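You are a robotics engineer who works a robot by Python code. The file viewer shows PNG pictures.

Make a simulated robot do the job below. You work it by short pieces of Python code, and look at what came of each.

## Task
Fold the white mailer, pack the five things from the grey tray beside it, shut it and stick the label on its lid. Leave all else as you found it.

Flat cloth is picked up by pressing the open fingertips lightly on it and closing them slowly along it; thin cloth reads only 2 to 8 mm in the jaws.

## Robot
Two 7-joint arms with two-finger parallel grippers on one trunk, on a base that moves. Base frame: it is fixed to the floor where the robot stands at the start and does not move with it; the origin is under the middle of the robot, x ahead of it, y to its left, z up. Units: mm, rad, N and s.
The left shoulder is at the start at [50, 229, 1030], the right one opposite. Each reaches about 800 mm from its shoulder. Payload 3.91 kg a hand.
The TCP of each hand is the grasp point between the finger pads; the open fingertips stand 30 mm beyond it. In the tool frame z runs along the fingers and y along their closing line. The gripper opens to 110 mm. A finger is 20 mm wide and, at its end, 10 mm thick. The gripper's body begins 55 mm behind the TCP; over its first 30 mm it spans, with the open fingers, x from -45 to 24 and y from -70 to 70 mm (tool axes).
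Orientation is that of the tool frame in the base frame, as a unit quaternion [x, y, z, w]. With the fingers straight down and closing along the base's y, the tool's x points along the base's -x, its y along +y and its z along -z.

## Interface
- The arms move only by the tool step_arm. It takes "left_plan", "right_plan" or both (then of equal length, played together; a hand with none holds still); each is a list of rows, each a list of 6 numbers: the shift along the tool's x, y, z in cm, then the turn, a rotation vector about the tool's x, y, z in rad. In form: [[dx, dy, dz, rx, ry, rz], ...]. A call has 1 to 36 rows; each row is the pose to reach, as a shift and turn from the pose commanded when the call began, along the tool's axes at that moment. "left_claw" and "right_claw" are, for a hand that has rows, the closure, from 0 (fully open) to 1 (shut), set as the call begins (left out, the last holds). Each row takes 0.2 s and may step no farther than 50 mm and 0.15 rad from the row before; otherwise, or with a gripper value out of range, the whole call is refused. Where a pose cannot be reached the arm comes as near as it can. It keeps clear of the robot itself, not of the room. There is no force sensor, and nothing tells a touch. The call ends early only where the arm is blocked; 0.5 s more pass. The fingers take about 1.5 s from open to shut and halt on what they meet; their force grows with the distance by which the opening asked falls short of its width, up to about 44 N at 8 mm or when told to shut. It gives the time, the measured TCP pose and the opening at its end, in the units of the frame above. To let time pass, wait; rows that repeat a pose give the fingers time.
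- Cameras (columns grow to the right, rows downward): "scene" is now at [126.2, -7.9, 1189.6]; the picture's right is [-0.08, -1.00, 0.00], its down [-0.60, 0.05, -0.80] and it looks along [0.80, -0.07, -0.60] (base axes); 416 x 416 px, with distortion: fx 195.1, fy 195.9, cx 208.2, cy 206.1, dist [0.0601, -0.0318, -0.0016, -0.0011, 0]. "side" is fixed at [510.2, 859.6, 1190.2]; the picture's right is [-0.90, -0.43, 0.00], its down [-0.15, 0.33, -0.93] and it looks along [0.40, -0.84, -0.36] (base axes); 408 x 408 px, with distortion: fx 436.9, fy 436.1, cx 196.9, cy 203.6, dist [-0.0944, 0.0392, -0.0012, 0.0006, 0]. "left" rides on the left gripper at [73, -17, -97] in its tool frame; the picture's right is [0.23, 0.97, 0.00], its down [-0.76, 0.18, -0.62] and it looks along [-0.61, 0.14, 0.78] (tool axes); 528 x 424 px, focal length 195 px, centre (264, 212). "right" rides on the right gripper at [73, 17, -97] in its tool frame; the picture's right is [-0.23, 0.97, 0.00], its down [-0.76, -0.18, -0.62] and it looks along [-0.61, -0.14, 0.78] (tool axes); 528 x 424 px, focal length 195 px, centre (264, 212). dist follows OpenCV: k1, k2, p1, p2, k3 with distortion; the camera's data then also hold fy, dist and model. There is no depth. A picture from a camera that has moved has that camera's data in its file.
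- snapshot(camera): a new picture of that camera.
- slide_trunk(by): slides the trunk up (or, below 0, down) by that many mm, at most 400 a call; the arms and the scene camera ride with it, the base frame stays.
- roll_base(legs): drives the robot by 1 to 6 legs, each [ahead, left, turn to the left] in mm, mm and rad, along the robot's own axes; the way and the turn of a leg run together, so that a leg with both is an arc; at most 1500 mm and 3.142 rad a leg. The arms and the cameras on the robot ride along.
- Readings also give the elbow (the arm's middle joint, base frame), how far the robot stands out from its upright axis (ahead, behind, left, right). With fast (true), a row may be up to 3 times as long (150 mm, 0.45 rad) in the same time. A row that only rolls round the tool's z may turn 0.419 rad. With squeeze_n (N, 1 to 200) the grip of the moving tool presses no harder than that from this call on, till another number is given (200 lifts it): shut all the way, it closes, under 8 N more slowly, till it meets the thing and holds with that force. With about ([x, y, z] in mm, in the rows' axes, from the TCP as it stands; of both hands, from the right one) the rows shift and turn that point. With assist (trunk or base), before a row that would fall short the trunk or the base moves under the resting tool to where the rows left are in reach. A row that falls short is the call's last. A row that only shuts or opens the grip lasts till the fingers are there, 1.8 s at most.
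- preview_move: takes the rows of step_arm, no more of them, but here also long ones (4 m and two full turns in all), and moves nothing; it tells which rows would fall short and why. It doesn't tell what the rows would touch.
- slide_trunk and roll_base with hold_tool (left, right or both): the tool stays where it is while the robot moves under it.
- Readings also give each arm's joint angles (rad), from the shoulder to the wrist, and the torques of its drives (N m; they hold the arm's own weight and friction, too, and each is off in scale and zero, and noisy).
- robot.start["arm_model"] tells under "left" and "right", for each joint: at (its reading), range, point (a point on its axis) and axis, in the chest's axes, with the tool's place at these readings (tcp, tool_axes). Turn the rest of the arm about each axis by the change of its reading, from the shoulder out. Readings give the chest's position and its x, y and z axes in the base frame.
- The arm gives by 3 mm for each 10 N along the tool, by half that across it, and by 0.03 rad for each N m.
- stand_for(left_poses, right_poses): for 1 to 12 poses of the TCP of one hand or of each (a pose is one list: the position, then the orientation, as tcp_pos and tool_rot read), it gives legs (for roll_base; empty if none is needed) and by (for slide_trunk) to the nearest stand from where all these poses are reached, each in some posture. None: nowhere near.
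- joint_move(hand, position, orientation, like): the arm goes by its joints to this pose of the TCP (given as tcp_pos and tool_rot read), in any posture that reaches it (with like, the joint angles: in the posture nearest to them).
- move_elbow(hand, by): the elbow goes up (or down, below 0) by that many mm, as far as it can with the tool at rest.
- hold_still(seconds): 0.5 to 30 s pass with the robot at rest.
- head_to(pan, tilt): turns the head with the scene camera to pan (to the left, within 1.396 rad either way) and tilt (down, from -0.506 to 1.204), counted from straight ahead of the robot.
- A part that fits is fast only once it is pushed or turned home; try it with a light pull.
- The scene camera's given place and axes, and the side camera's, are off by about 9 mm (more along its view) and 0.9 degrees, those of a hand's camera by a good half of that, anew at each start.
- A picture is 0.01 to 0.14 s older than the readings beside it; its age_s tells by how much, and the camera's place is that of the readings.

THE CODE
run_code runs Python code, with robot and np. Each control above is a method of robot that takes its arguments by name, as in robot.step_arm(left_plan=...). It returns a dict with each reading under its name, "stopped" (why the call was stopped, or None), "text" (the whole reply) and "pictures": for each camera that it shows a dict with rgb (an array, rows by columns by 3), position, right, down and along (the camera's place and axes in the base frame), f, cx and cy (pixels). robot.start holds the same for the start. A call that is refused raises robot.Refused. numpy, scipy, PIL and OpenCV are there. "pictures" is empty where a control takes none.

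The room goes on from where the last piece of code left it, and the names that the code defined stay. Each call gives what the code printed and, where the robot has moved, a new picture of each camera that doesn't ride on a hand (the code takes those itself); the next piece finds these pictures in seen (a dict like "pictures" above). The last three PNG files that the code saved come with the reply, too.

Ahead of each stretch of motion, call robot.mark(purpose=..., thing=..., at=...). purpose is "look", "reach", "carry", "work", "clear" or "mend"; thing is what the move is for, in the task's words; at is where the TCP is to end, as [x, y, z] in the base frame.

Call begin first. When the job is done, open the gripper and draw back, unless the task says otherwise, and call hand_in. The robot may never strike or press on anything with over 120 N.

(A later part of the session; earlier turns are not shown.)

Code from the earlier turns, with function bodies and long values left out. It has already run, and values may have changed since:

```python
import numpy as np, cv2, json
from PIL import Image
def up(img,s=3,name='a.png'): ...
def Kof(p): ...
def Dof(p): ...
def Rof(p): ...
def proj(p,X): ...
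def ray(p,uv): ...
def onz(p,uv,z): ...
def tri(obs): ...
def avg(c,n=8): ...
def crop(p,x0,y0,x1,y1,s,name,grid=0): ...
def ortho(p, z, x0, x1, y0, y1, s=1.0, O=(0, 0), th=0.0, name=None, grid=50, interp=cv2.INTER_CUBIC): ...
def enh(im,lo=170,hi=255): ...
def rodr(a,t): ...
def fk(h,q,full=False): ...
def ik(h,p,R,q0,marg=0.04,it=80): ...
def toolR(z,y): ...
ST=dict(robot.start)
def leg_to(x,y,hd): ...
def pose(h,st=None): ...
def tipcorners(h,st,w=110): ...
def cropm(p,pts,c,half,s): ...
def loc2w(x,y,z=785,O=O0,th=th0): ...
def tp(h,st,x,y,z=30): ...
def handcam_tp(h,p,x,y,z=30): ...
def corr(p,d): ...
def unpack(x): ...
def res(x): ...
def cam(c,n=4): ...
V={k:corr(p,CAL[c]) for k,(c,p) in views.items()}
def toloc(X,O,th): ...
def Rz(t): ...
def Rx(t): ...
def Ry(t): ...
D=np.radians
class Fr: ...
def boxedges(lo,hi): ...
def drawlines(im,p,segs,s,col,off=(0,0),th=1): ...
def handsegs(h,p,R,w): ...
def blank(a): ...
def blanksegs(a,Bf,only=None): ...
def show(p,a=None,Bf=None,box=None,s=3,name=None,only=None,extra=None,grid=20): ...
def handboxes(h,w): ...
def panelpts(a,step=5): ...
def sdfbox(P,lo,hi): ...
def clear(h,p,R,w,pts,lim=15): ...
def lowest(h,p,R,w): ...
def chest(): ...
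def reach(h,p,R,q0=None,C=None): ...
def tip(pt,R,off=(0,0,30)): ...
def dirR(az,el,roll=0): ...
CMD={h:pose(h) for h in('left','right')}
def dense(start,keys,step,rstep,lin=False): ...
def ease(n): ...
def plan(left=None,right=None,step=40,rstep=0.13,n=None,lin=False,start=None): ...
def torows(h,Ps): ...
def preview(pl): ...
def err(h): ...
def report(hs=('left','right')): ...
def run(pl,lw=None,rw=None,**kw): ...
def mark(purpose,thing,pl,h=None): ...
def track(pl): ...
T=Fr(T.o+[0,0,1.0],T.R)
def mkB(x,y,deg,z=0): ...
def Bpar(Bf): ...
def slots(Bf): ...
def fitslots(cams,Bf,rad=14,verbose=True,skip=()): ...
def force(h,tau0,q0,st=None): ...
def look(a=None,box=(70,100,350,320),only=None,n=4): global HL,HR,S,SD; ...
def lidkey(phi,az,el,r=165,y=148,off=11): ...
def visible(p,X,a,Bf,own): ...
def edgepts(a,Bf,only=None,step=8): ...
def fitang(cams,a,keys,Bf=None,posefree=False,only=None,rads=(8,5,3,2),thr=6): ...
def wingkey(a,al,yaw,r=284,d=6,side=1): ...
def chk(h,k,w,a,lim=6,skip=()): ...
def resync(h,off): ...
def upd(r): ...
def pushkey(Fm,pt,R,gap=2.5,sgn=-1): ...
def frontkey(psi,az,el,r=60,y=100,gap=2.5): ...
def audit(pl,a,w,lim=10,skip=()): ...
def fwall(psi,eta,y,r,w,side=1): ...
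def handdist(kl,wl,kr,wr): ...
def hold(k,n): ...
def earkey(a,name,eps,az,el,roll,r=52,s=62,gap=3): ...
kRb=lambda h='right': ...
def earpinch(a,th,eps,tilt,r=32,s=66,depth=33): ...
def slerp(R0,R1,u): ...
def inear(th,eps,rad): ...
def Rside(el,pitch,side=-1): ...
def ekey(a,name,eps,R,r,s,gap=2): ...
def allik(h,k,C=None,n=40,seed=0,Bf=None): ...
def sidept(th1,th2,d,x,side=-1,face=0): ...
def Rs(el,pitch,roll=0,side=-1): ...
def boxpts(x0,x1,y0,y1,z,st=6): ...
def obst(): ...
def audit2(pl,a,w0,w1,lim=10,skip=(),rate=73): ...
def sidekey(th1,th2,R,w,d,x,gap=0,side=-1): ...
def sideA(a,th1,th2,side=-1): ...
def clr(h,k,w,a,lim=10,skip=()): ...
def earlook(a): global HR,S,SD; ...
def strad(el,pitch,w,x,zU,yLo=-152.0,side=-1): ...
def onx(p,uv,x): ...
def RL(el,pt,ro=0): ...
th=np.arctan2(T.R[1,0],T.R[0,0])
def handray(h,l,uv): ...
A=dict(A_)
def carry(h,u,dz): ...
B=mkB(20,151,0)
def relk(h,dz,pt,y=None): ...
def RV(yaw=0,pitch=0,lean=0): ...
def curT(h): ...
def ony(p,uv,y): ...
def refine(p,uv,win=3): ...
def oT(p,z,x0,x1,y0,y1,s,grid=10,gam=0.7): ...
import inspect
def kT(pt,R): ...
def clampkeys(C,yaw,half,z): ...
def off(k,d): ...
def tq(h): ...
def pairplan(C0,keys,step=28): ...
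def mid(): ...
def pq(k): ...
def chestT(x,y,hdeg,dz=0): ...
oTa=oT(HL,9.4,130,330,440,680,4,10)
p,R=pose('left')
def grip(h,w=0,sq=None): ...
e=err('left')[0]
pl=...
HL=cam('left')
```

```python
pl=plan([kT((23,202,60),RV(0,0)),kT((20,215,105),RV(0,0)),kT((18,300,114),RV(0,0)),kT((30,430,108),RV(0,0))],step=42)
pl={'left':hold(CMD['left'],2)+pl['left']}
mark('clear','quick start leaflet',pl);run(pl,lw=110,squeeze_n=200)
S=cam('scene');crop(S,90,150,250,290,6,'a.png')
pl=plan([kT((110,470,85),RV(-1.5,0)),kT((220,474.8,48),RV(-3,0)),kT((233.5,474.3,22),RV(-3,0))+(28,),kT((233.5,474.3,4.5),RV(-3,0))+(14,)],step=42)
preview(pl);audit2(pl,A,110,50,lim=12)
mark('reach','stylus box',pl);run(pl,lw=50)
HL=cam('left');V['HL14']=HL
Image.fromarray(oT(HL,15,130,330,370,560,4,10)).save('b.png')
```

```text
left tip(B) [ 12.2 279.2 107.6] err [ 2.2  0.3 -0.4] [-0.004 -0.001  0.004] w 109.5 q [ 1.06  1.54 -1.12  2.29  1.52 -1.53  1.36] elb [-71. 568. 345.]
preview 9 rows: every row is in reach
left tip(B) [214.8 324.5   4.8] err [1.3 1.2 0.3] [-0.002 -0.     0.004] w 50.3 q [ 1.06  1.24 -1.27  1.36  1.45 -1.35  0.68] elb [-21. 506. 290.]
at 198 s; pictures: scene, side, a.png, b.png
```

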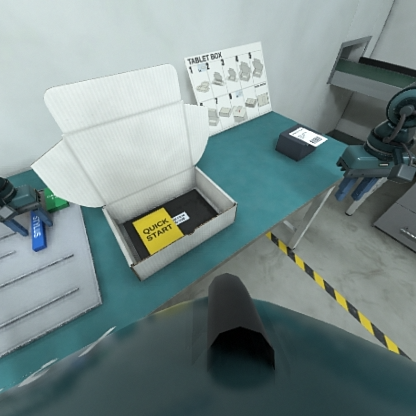

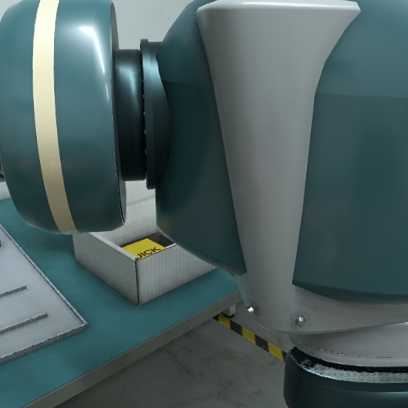

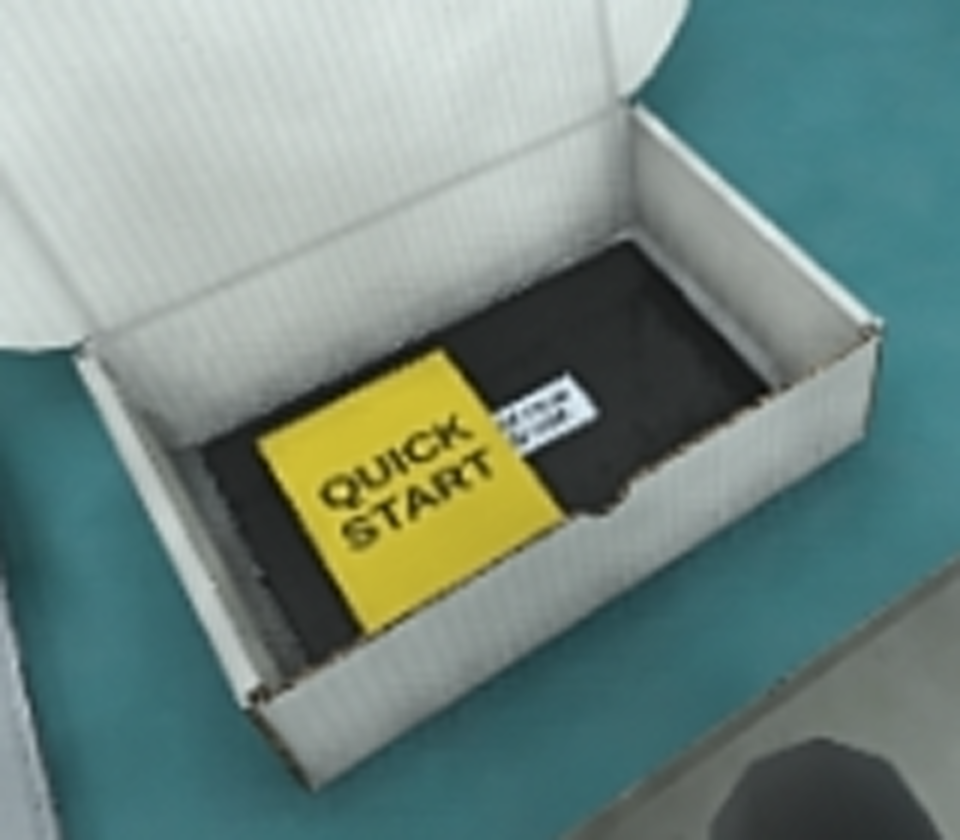

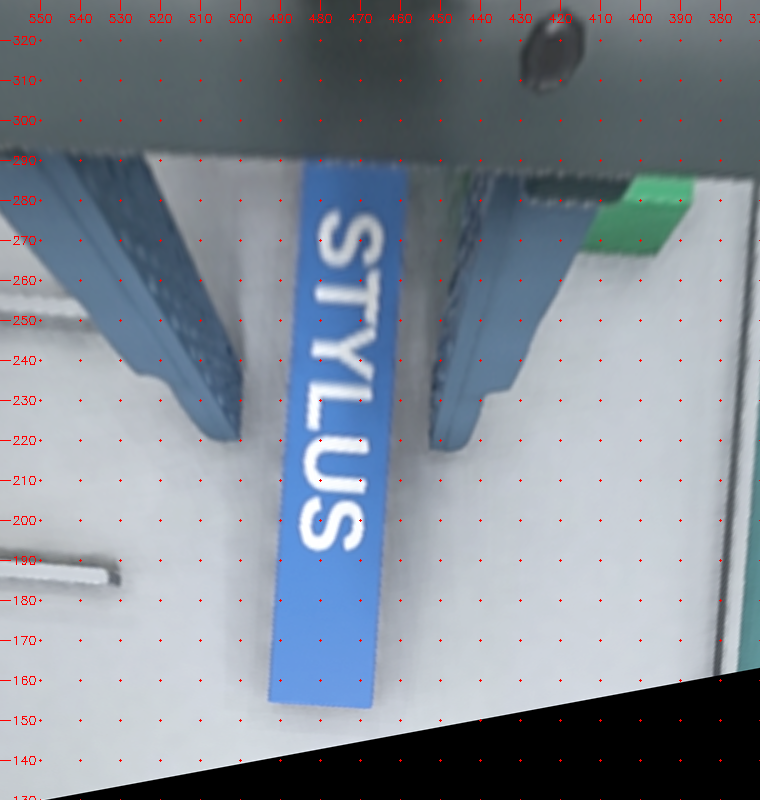

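```python
grip('left',0,15)
w=ST['left_width']
if 21<w<28:
    pl=plan([kT((228,474.5,38),RV(-3,0))+(28,),kT((120,470,85),RV(-2,0)),kT((28,440,110),RV(0,0)),kT((12,350,116),RV(0,0)),kT((16,190,114),RV(0,0)),kT((24,135,88),RV(0,0))+(32,),kT((25,133,28),RV(0,0))+(30,),kT((25,133,12.2),RV(0,0))+(14,)],step=42)
    preview(pl);audit2(pl,A,25,25,lim=8)
    mark('carry','stylus box',pl);run(pl)
    HL=cam('left');V['HL15']=HL
    Image.fromarray(oT(HL,22,-90,130,0,260,4,10)).save('b.png')
    S=cam('scene');V['S15']=S
    Image.fromarray(np.hstack([oT(S,z,230,430,360,560,2.5,20) for z in(15,25)])).save('a.png')
```

```text
left tip(B) [214.8 324.7   4.5] err [1.3 1.4 0. ] [-0.     0.    -0.001] w 24.8 q [ 1.06  1.24 -1.27  1.36  1.45 -1.35  0.67] elb [-21. 506. 290.]
preview 19 rows: every row is in reach
left tip(B) [  4.7 -17.8  12.8] err [-0.3  0.2  0.6] [-0.  0. -0.] w 25.0 q [ 1.15  0.48 -1.35  1.57  1.2  -1.59  1.66] elb [ 14. 285. 235.]
at 204 s; pictures: scene, side, b.png, a.png
```

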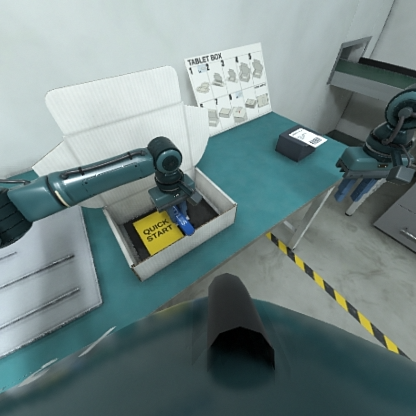

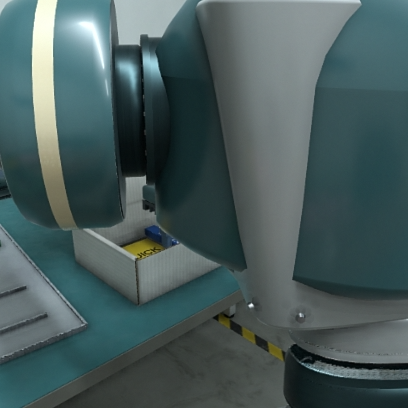

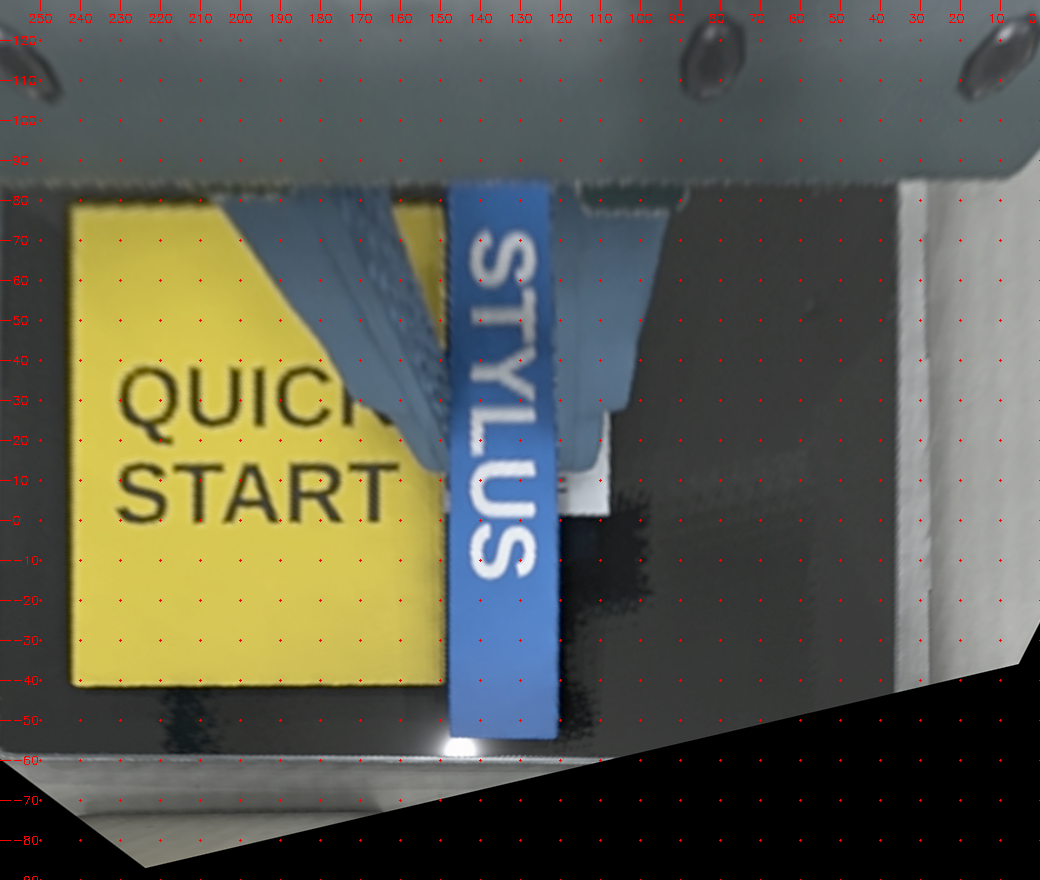

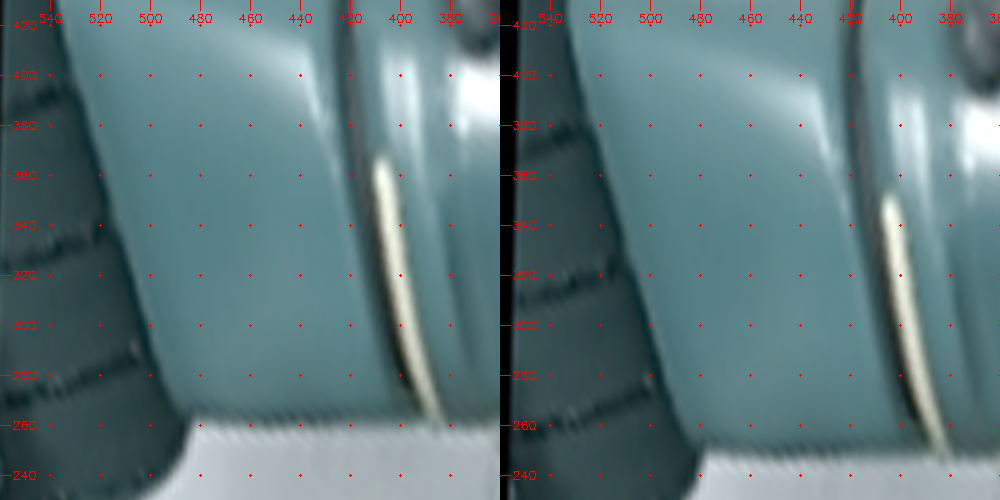

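```python
pl=plan([kT((24,133,62),RV(0,0)),kT((20,150,106),RV(0,0)),kT((18,300,114),RV(0,0)),kT((34,428,110),RV(0,0)),kT((125,464,92),RV(-1,3)),kT((240,440,66),RV(-2,8)),kT((322,413,42),RV(-2,10))+(34,),kT((333,411.5,28),RV(-2,10))+(24,)],step=42)
pl={'left':hold(CMD['left'],2)+pl['left']}
preview(pl);audit2(pl,A,25,66,lim=12)
mark('reach','cable box',pl);run(pl,lw=66,squeeze_n=200)
HL=cam('left');V['HL16']=HL
Image.fromarray(np.hstack([oT(HL,15,240,440,345,470,4,10),oT(HL,25.5,240,440,430,555,4,10)])).save('b.png')
Image.fromarray(cv2.resize(HL['rgb'],None,fx=2,fy=2,interpolation=cv2.INTER_CUBIC)).save('hands.png')
p,R=pose('left');print(T.l(p+30*R[:,2]))
```

```text
preview 21 rows: every row is in reach
left tip(B) [314.2 263.   27.3] err [ 1.3  2.5 -0.6] [ 0.001  0.003 -0.001] w 65.7 q [ 1.16  0.92 -1.18  0.95  1.24 -1.34  0.58] elb [ 21. 416. 275.]
[334.217 414.029  27.345]
at 209 s; pictures: scene, side, b.png, hands.png
```

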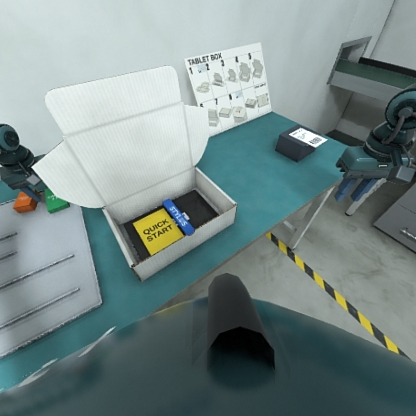

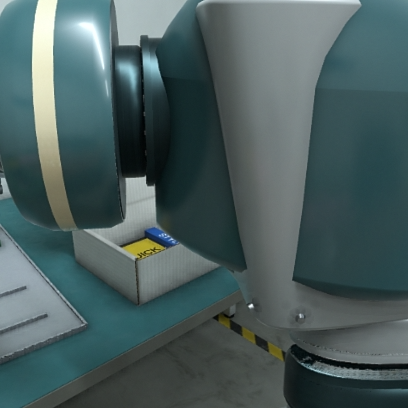

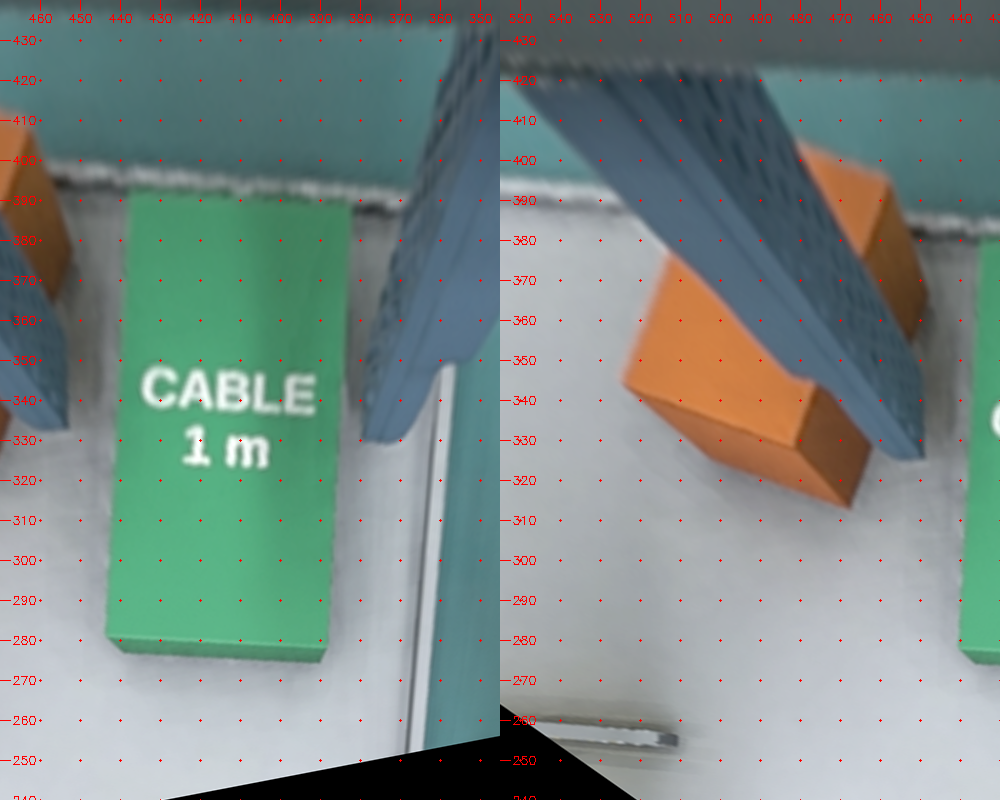

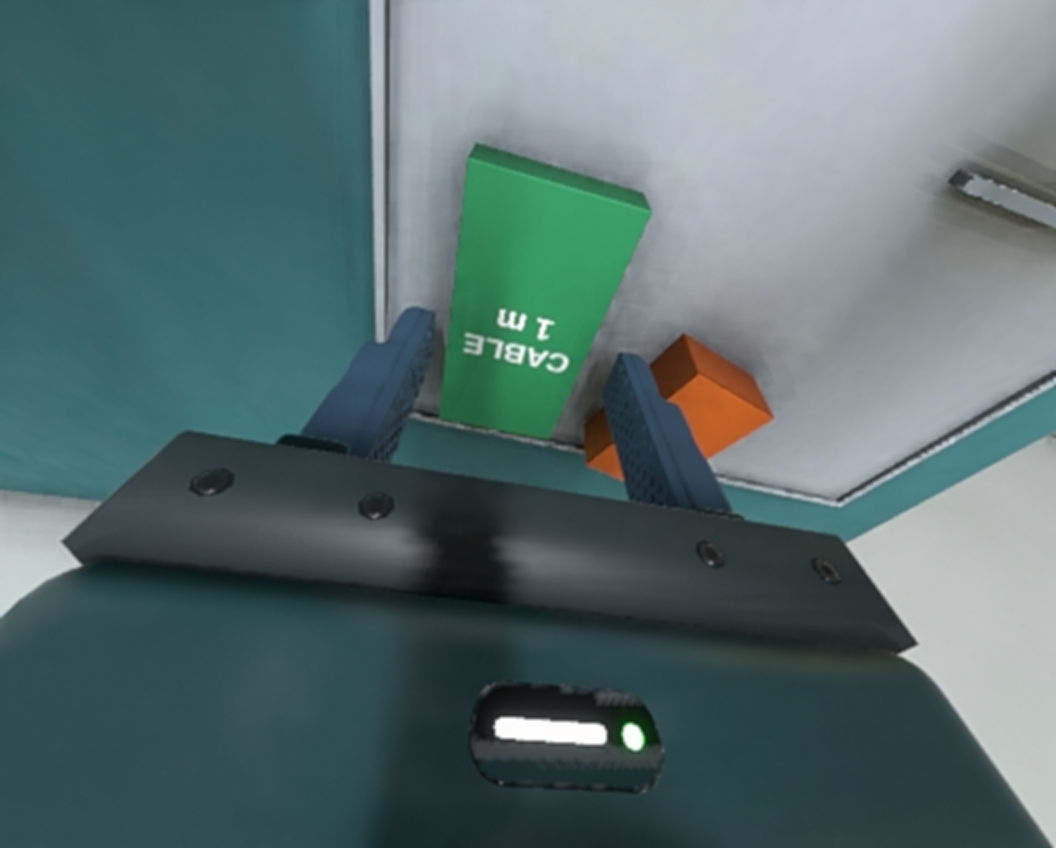

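```python
pl=plan([kT((334.5,411.3,6),RV(-2.8,10))],step=12)
mark('reach','cable box',pl);run(pl)
e=err('left')[0]
if abs(e[2])<2:
    grip('left',0,15);w=ST['left_width'];p,R=pose('left');zt=T.l(p+30*R[:,2])[2]
    if 51<w<58:
        pl=plan([kT((328,413,40),RV(-2.8,10))+(28,),kT((240,442,72),RV(-2,9)),kT((125,466,96),RV(-1,5)),kT((34,432,112),RV(0,3)),kT((18,330,118),RV(0,5)),kT((22,130,118),RV(0,10)),kT((26,75,92),RV(0,10))+(32,),kT((26,73,30),RV(0,10))+(30,),kT((26,73,zt+7.3),RV(0,10))+(14,)],step=42)
        preview(pl);audit2(pl,A,55,55,lim=8)
        mark('carry','cable box',pl);run(pl)
        HL=cam('left');V['HL17']=HL
        Image.fromarray(oT(HL,22,-90,130,-20,240,4,10)).save('b.png')
```

```text
left tip(B) [315.1 261.8   5.6] err [ 0.6  1.5 -0.4] [-0.001 -0.002  0.004] w 65.7 q [ 1.13  0.9  -1.17  0.9   1.24 -1.29  0.56] elb [ 18. 410. 265.]
left tip(B) [315.7 261.5   5.6] err [ 1.1  1.2 -0.4] [-0.001 -0.002  0.004] w 54.0 q [ 1.13  0.9  -1.17  0.9   1.24 -1.29  0.55] elb [ 17. 411. 266.]
preview 23 rows: every row is in reach
left tip(B) [  5.7 -76.7  13.3] err [-0.1  1.3  0.5] [-0.001  0.007  0.003] w 53.9 q [ 1.22  0.28 -1.45  1.42  1.07 -1.57  1.74] elb [ -0. 220. 247.]
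at 217 s; pictures: scene, side, b.png
```

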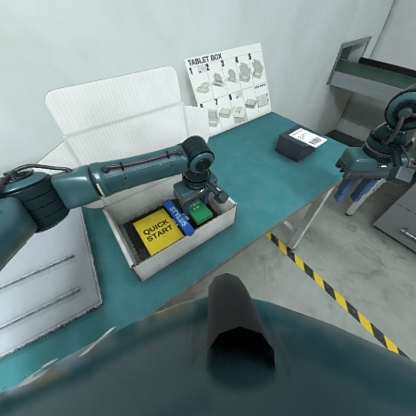

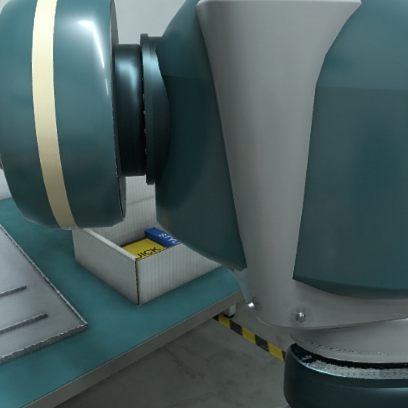

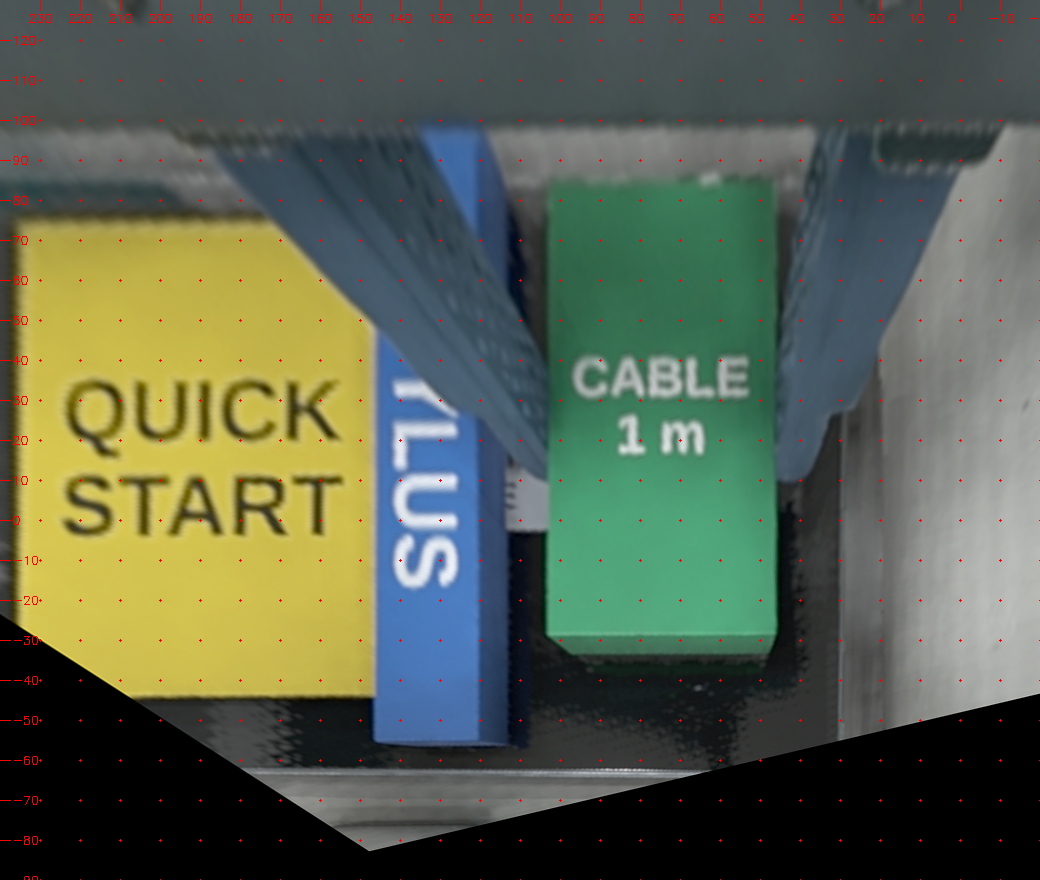

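```python
pl=plan([kT((23,73,62),RV(0,8)),kT((20,90,108),RV(0,6)),kT((18,300,116),RV(0,2)),kT((36,428,110),RV(-2,1)),kT((130,474,96),RV(-7,5)),kT((270,492,72),RV(-16,12)),kT((358,492,50),RV(-19,15))+(36,),kT((369,490.2,30),RV(-19,15))+(24,),kT((370,490,9),RV(-19,15))+(16,)],step=42)
pl={'left':hold(CMD['left'],2)+pl['left']}
preview(pl);audit2(pl,A,55,63,lim=12)
```

```text
preview 25 rows: every row is in reach
left 0 [  6. -78.  13.] w63 [(11.1, 'base', 'f+'), (11.1, 'base', 'f+'), (11.1, 'base', 'f-')] ik 0.0 elbow [ 21. 371. 246.]
left 1 [  6. -78.  13.] w63 [(11.1, 'base', 'f+'), (11.1, 'base', 'f+'), (11.1, 'base', 'f-')] ik 0.0 elbow [ 21. 371. 246.]
at 217 s; pictures: scene, side
```

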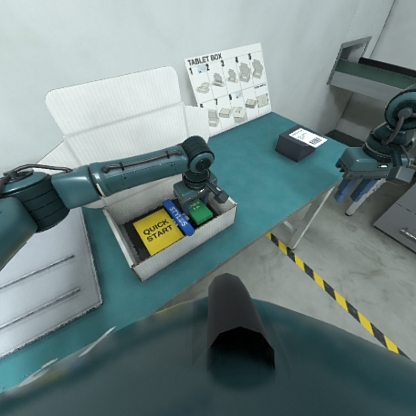

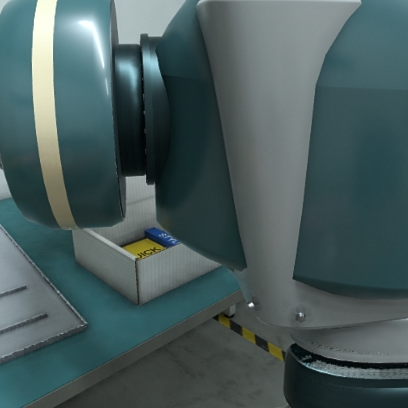

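```python
mark('reach','orange charger box',pl);run(pl,lw=63,squeeze_n=200)
HL=cam('left');V['HL18']=HL
Image.fromarray(oT(HL,25.5,280,440,410,570,5,10)).save('b.png')
p,R=pose('left');print(T.l(p+30*R[:,2]))
S=cam('scene');V['S18']=S;crop(S,90,150,250,290,6,'a.png')
```

```text
left tip(B) [349.8 340.7  10.5] err [-0.1  1.6  1.5] [0.    0.003 0.001] w 62.5 q [ 1.11  0.99 -1.13  0.74  1.37 -1.16  0.  ] elb [ 10. 437. 272.]
[369.808 491.653  10.504]
at 222 s; pictures: scene, side, b.png, a.png
```

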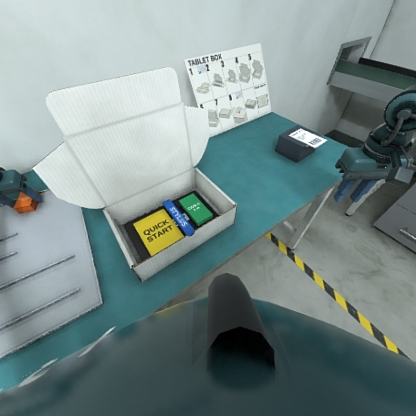

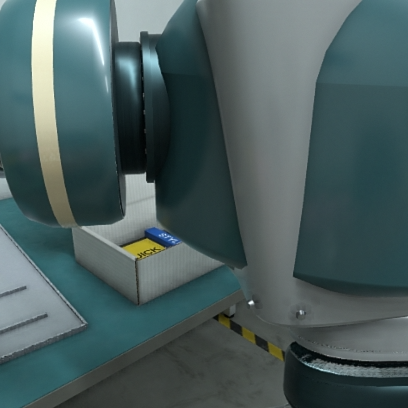

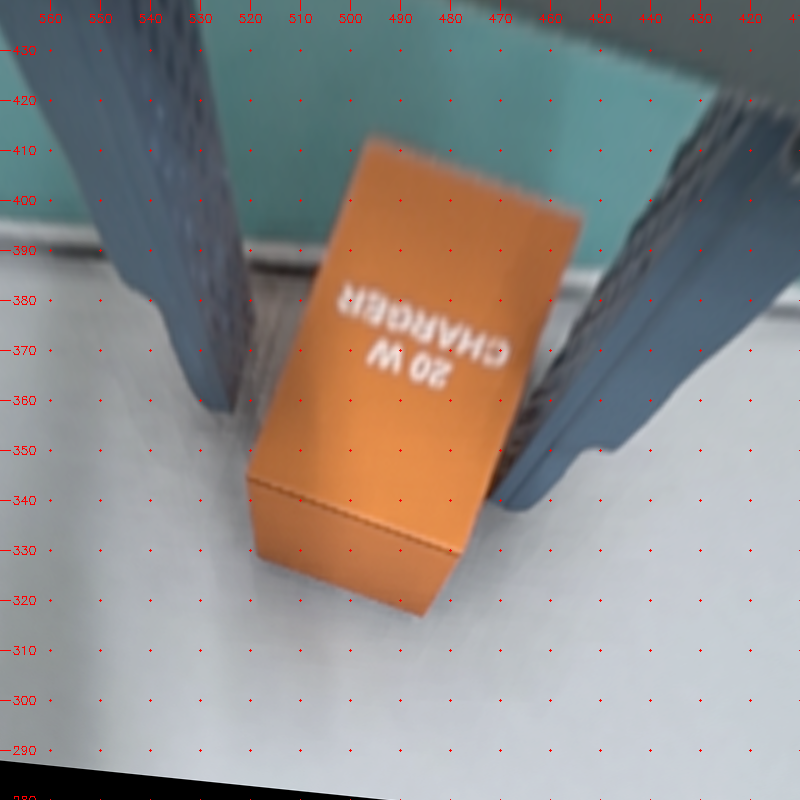

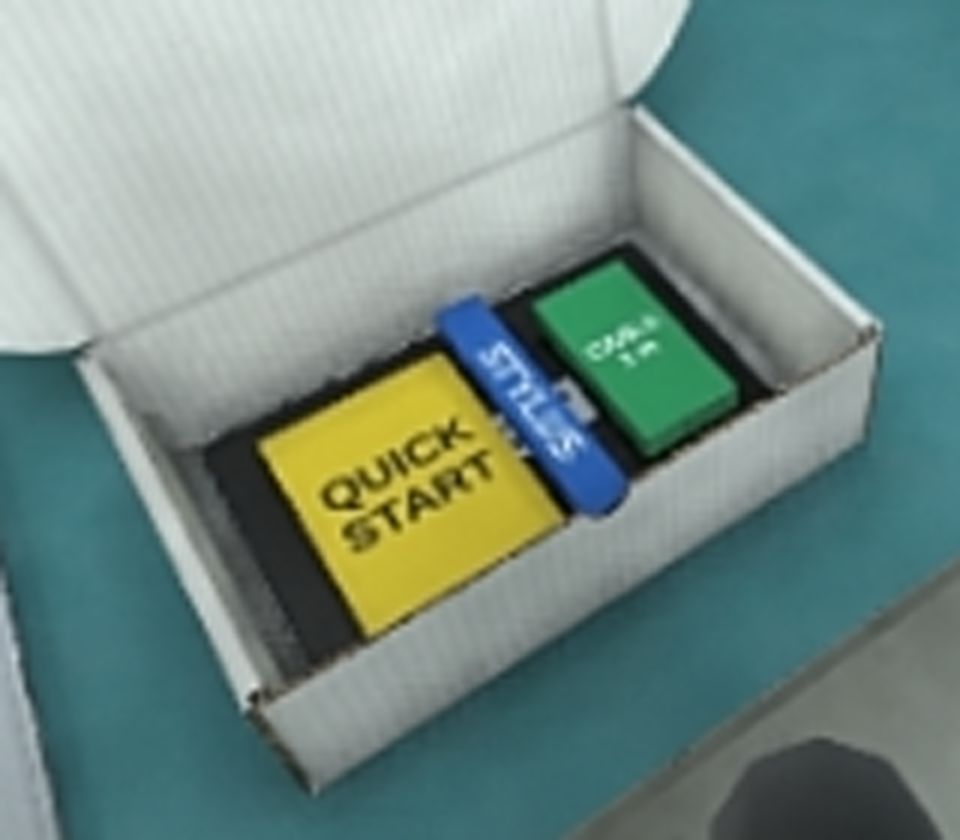

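```python
grip('left',0,15);w=ST['left_width'];p,R=pose('left');zt=T.l(p+30*R[:,2])[2]
if 41<w<48:
    pl=plan([kT((362,492,42),RV(-19,15))+(28,),kT((270,492,76),RV(-15,12)),kT((130,474,100),RV(-7,6)),kT((38,430,116),RV(-1,4)),kT((22,330,121),RV(0,8)),kT((24,235,118),RV(0,14)),kT((28,204,92),RV(0,15))+(32,),kT((28,203,38),RV(0,15))+(30,),kT((28,203,zt+9.2),RV(0,15))+(14,)],step=42)
    preview(pl);audit2(pl,A,45,45,lim=8)
    mark('carry','orange charger box',pl);run(pl)
    HL=cam('left');V['HL19']=HL
    Image.fromarray(oT(HL,35,-90,130,60,320,4,10)).save('b.png')
```

```text
left tip(B) [349.9 340.3  10.6] err [-0.1  1.3  1.6] [-0.002  0.001  0.001] w 44.6 q [ 1.11  0.99 -1.13  0.74  1.37 -1.15  0.  ] elb [ 10. 437. 272.]
preview 20 rows: every row is in reach
left tip(B) [ 8.2 52.9 19.9] err [0.3 1.  0.1] [-0.004  0.002  0.   ] w 44.6 q [ 1.12  0.68 -1.41  1.96  0.95 -1.65  1.85] elb [ 23. 348. 238.]
at 228 s; pictures: scene, side, b.png
```

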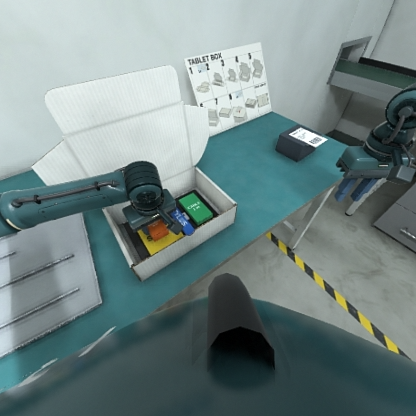

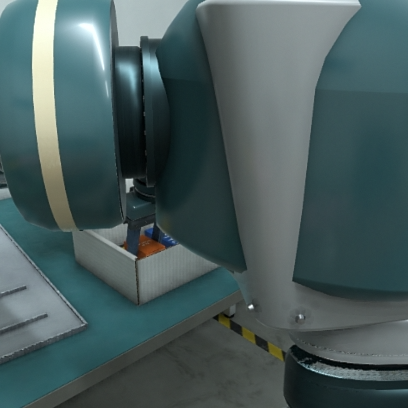

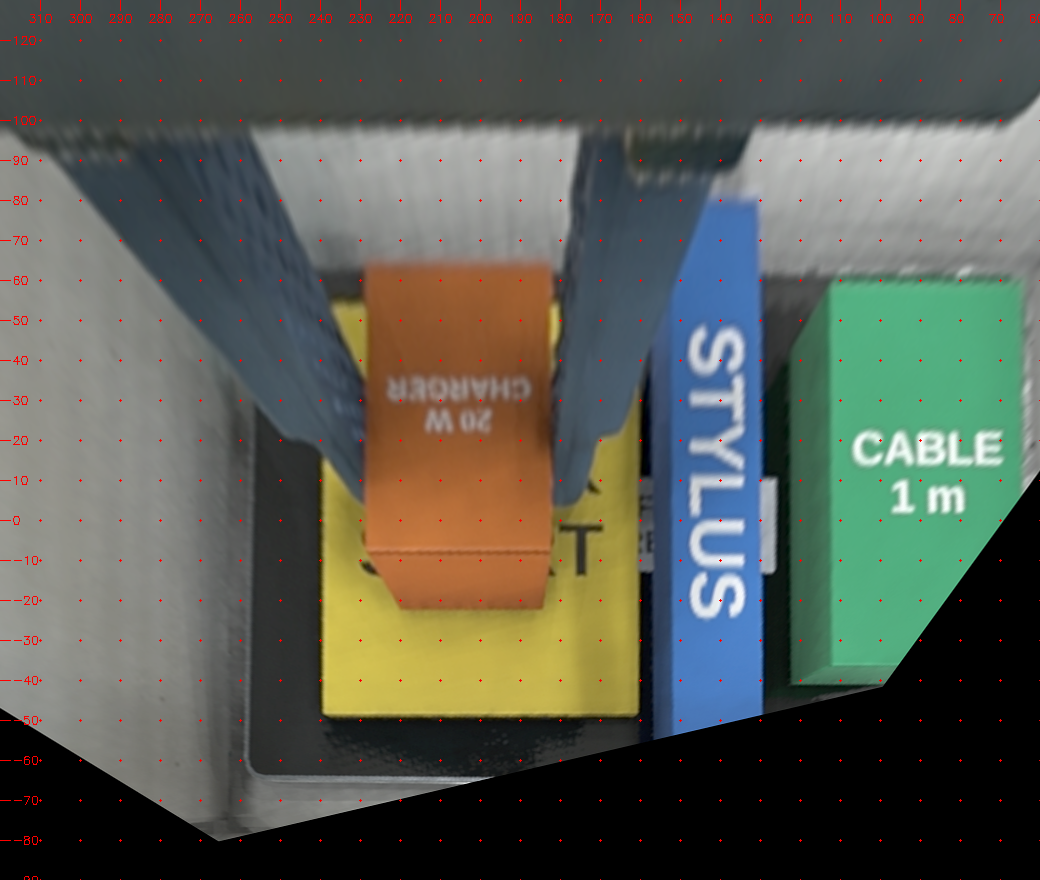

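```python
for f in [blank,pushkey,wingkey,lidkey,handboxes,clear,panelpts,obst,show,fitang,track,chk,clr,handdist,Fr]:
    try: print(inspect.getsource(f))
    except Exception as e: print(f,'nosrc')
S=V['S18'];show(S,A,B,(20,50,260,290),4,'a.png')
print(A)
```

```text
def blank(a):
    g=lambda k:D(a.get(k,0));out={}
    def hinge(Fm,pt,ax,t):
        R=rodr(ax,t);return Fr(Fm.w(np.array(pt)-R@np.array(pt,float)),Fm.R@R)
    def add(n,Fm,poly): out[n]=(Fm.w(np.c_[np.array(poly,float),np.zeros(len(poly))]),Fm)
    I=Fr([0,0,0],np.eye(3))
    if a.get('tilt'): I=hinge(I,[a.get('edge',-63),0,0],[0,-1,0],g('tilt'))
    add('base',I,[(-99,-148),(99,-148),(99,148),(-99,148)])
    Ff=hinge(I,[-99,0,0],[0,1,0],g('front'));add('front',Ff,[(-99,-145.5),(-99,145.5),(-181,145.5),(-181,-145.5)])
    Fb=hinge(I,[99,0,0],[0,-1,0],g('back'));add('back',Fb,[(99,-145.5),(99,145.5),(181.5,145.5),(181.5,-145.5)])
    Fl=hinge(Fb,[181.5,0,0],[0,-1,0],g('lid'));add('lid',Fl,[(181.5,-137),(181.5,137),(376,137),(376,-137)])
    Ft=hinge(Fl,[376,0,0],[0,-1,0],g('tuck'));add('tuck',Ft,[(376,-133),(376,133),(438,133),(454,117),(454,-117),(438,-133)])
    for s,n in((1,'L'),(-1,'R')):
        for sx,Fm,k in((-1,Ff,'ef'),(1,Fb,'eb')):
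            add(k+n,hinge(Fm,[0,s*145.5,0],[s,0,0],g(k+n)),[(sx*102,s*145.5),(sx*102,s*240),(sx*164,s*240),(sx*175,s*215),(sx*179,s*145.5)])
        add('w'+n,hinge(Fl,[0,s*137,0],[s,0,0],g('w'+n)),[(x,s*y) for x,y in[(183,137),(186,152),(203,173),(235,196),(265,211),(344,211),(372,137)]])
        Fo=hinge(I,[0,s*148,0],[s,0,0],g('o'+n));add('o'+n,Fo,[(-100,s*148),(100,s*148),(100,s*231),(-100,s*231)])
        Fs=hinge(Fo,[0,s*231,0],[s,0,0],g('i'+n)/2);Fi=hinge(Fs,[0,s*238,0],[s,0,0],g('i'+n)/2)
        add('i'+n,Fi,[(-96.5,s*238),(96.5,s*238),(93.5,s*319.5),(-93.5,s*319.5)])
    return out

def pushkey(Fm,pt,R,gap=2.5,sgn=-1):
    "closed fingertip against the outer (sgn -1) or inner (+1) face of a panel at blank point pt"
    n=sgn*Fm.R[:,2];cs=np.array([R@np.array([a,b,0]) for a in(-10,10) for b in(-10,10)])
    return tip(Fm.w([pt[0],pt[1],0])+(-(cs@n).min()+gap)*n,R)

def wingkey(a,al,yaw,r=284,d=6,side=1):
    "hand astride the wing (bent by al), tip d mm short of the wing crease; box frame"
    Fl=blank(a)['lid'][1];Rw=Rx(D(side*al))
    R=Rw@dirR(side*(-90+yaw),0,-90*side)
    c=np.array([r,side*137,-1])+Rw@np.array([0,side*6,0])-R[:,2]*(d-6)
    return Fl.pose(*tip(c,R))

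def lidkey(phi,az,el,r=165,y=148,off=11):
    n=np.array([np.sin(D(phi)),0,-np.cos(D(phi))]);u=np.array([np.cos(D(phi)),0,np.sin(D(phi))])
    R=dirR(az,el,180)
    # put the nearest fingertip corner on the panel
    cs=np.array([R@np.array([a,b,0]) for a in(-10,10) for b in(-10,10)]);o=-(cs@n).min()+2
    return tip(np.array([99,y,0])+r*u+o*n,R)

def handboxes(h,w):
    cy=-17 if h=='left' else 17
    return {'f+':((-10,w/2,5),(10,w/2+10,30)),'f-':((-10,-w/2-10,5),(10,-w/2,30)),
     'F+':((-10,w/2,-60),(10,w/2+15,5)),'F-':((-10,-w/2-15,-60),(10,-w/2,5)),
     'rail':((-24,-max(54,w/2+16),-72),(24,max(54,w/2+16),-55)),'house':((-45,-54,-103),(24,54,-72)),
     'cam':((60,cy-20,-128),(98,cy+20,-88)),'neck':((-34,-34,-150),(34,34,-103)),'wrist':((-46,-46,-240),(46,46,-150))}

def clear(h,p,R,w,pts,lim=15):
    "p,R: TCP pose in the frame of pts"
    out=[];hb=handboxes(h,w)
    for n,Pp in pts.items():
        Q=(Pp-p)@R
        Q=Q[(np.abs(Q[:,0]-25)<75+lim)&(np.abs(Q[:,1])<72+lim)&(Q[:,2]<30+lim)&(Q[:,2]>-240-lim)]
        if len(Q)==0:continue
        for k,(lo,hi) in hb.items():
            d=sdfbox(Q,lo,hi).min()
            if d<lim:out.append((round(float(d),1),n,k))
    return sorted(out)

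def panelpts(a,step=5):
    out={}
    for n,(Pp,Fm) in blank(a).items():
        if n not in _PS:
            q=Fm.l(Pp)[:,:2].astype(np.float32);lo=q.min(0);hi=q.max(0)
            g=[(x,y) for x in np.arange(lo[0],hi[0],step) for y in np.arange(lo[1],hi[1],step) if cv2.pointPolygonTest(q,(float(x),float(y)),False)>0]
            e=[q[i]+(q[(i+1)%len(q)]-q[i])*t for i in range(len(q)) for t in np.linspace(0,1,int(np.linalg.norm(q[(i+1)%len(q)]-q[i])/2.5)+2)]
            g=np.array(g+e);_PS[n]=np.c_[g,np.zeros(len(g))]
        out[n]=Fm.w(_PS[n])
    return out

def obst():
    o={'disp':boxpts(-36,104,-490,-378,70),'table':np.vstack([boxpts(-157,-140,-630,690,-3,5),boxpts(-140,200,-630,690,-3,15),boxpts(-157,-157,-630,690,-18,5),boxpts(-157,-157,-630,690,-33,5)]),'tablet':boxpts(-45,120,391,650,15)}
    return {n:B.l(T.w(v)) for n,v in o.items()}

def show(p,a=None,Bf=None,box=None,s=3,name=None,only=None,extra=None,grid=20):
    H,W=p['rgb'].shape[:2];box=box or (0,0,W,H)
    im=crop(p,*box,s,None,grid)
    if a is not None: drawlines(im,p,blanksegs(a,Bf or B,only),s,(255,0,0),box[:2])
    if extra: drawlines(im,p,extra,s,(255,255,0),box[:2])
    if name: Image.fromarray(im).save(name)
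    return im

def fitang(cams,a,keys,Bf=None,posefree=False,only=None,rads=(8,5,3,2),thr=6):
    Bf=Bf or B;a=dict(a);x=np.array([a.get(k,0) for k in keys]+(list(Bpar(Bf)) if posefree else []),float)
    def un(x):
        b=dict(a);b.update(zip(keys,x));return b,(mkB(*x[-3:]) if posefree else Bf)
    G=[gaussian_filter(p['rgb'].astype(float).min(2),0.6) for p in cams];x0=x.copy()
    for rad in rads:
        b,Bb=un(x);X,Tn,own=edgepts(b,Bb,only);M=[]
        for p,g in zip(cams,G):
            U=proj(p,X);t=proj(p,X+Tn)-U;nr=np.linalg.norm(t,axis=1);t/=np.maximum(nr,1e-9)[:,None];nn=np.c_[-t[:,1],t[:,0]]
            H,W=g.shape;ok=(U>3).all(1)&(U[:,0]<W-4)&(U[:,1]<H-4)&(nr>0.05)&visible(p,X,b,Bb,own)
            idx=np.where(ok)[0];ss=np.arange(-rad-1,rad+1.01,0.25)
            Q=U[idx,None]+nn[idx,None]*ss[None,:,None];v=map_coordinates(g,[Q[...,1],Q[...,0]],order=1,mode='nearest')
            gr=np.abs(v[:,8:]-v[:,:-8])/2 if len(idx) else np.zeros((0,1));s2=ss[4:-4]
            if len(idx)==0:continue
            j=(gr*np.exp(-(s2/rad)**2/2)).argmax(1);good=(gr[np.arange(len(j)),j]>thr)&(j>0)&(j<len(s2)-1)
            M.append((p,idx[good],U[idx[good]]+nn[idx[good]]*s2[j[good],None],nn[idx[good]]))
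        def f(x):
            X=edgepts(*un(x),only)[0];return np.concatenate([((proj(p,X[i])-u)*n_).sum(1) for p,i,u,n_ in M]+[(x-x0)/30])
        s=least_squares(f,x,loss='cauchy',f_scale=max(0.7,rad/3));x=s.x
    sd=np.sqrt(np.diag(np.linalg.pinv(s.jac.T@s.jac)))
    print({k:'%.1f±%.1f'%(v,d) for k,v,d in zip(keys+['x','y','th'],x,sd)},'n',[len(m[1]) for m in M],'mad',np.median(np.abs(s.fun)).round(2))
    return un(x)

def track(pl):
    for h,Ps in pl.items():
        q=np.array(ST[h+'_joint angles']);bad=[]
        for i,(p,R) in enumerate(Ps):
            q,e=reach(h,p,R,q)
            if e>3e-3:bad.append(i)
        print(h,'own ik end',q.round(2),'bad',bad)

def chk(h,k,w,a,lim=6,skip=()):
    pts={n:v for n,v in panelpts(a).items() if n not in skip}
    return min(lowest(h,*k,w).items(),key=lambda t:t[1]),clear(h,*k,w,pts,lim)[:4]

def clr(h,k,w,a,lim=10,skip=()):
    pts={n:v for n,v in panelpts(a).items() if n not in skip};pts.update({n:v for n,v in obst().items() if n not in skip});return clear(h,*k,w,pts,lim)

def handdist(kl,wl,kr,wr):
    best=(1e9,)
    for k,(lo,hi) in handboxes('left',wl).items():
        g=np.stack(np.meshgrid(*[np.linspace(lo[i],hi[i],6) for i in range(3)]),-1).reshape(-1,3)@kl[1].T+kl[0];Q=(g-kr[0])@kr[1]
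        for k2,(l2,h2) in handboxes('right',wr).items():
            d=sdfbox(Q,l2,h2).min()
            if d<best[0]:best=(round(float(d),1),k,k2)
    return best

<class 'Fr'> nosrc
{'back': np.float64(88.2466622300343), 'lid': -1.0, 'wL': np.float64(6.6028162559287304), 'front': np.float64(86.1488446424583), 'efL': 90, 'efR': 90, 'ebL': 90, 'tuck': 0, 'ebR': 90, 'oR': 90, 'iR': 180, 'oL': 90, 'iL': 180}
at 228 s; pictures: a.png
```

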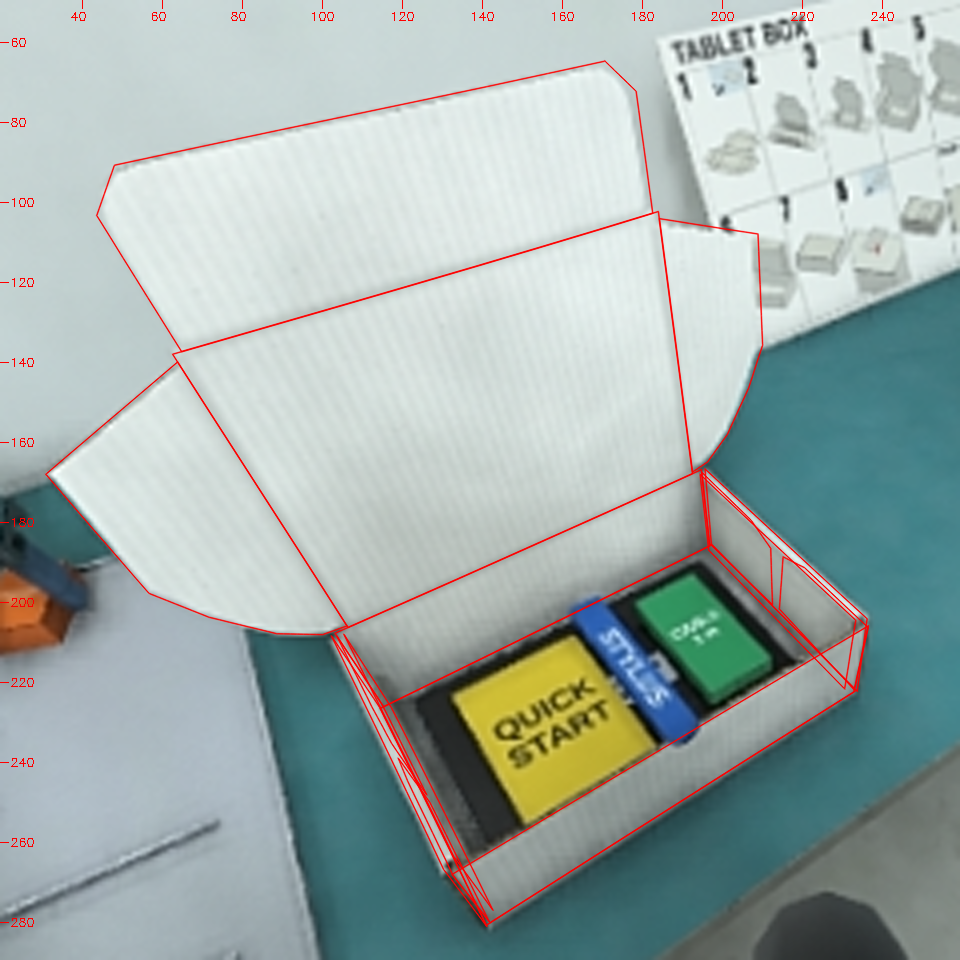

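```python
def wkey(a,s,beta=38,rg=139,dg=47,back=0,side=0):
    Fw=blank(a)['wL' if s>0 else 'wR'][1]
    z=np.array([-np.cos(D(beta)),-s*np.sin(D(beta)),0]);x=np.array([-np.sin(D(beta)),s*np.cos(D(beta)),0]);R=np.stack([x,np.cross(z,x),z],1)
    return Fw.pose(*tip(np.array([181.5+rg,s*(137+dg),-1.25+side])-z*back,R))
def AA(**k): a=dict(A);a.update(k);return a
Cc=chestT(-475,151,0)
for h,s,q in(('left',1,[1.37,0.5,-1.2,1.6,1.4,-1.7,1.0]),('right',-1,ST['right_joint angles'])):
    q=np.array(q)
    for w,lam,back in[(0,-1,70),(0,-1,0),(30,-1,0),(60,-1,0),(95,-1,0),(95,25,0),(95,53,0),(95,53,55)]:
        a=AA(wL=w,wR=w,lid=lam);k=wkey(a,s,back=back);p,R=B.pose(*k)
        q,e=reach(h,p,R,q,Cc);J=fk(h,q,True)[2]
        print(h,w,lam,(k[0]+30*k[1][:,2]).round(),q.round(2),round(e,3),'elb',B.l(Cc.w(J[3])).round(),'sw',np.linalg.norm(np.array(J[5])-np.array(J[1])).round(),clr(h,k,3 if not back else 22,a,20,skip=('wL','wR','tablet'))[:3])
for tau in(0,30,50,70,80,88,95): print(tau,clr('left',wkey(AA(wL=95,wR=95,lid=53),1),3,AA(wL=95,wR=95,lid=53,tuck=tau),25,skip=('wL','wR','tablet','table'))[:2])
# path of the hands while the base goes to the next stand
g=T.w(np.array([-475,151,0.]));leg=leg_to(g[0],g[1],th);print(leg)
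X,Y,H=ST['robot x, y, heading'];C0_=chest()
for u in np.linspace(0,1,6):
    t=leg[2]*u+1e-9;Vm=np.array([[np.sin(t)/t,-(1-np.cos(t))/t],[(1-np.cos(t))/t,np.sin(t)/t]]);d=Vm@np.array(leg[:2])*u
    Cu=Fr(C0_.w(np.r_[d,0]),C0_.R@Rz(t))
    print(T.l(Cu.w(np.zeros(3)))[:2].round(),[T.l(Cu.w(C0_.l(p))).round() for p in(T.w(np.array([10,215,125.])),CMD['right'][0],np.array(ST['left_elbow']))])
```

```text
left 0 -1 [112. 227. 276.] [ 1.56  0.5  -0.96  0.66  1.76 -1.84 -1.27] 0.001 elb [-165.  364.  355.] sw 590.0 []
left 0 -1 [109. 184. 221.] [ 1.42  0.51 -0.96  0.85  1.76 -1.71 -1.18] 0.0 elb [-168.  367.  315.] sw 572.0 []
left 30 -1 [ 86. 178. 222.] [ 1.29  0.77 -0.96  1.47  1.62 -1.39 -0.42] 0.0 elb [-218.  434.  292.] sw 479.0 []
left 60 -1 [ 68. 162. 223.] [ 1.32  0.82 -1.05  1.81  1.25 -1.35  0.4 ] 0.0 elb [-225.  443.  299.] sw 408.0 []
left 95 -1 [ 61. 134. 224.] [ 1.4   0.58 -1.18  1.85  0.91 -1.7   1.18] 0.0 elb [-179.  384.  308.] sw 399.0 []
left 95 25 [  4. 134. 192.] [ 1.21  0.73 -1.4   2.32  0.26 -1.67  1.52] 0.0 elb [-214.  420.  264.] sw 282.0 []
left 95 53 [-36. 134. 133.] [ 0.94  0.71 -1.79  2.24 -0.74 -1.7   1.8 ] 0.0 elb [-247.  417.  197.] sw 302.0 []
left 95 53 [-91. 131. 134.] [ 0.87  0.69 -1.87  2.35 -0.87 -1.84  1.74] 0.0 elb [-257.  412.  180.] sw 271.0 []
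right 0 -1 [ 112. -227.  276.] [ 1.34  0.87 -0.9   1.82 -1.6   1.45 -2.96] 0.908 elb [-235. -455.  309.] sw 405.0 []
right 0 -1 [ 109. -184.  221.] [ 2.19  0.66 -2.53  1.9  -1.83  0.13 -2.96] 0.715 elb [-231. -410.  480.] sw 388.0 []
right 30 -1 [  86. -178.  222.] [ 2.09  0.92 -2.09  1.83 -1.49  0.75 -2.96] 0.392 elb [-264. -464.  437.] sw 404.0 []
right 60 -1 [  68. -162.  223.] [ 2.11  0.82 -2.1   1.81 -1.5   0.8  -2.67] 0.0 elb [-246. -443.  452.] sw 408.0 []
right 95 -1 [  61. -134.  224.] [ 2.19  0.51 -2.16  1.85 -1.76  1.06 -1.68] 0.0 elb [-212. -367.  499.] sw 399.0 []
right 95 25 [   4. -134.  192.] [ 2.11  0.49 -2.32  2.32 -2.6   1.35 -0.9 ] 0.0 elb [-198. -362.  479.] sw 282.0 []
right 95 53 [ -36. -134.  133.] [ 1.84  0.04 -2.53  2.24 -2.82  1.97 -0.41] 0.168 elb [-141. -230.  412.] sw 301.0 []
right 95 53 [ -91. -131.  134.] [ 1.88  0.05 -2.53  2.37 -2.82  1.97 -0.38] 0.222 elb [-144. -232.  423.] sw 266.0 []
0 []
30 []
50 [(10.0, 'tuck', 'house')]
70 [(2.3, 'tuck', 'rail'), (18.0, 'tuck', 'house')]
80 [(7.7, 'tuck', 'F-'), (9.2, 'tuck', 'rail')]
88 [(0.3, 'tuck', 'F-'), (11.0, 'tuck', 'F+')]
95 [(-3.6, 'tuck', 'F-'), (7.5, 'tuck', 'F+')]
[4.223538274558163, -182.7453993624191, 0.6187713198324297]
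[-425.  325.] [array([ 10., 215., 125.]), array([-244., -201.,  145.]), array([ 43., 499., 238.])]
[-443.  294.] [array([  2., 238., 125.]), array([-199., -207.,  145.]), array([ -1., 523., 238.])]
[-458.  260.] [array([ -9., 260., 125.]), array([-154., -206.,  145.]), array([-47., 543., 238.])]
[-468.  225.] [array([-23., 280., 125.]), array([-109., -200.,  145.]), array([-96., 556., 238.])]
[-474.  189.] [array([-39., 299., 125.]), array([ -65., -189.,  145.]), array([-145.,  564.,  238.])]
[-476.  153.] [array([-57., 315., 125.]), array([ -23., -172.,  145.]), array([-195.,  565.,  238.])]
at 228 s; pictures: none, as the robot has not moved
```

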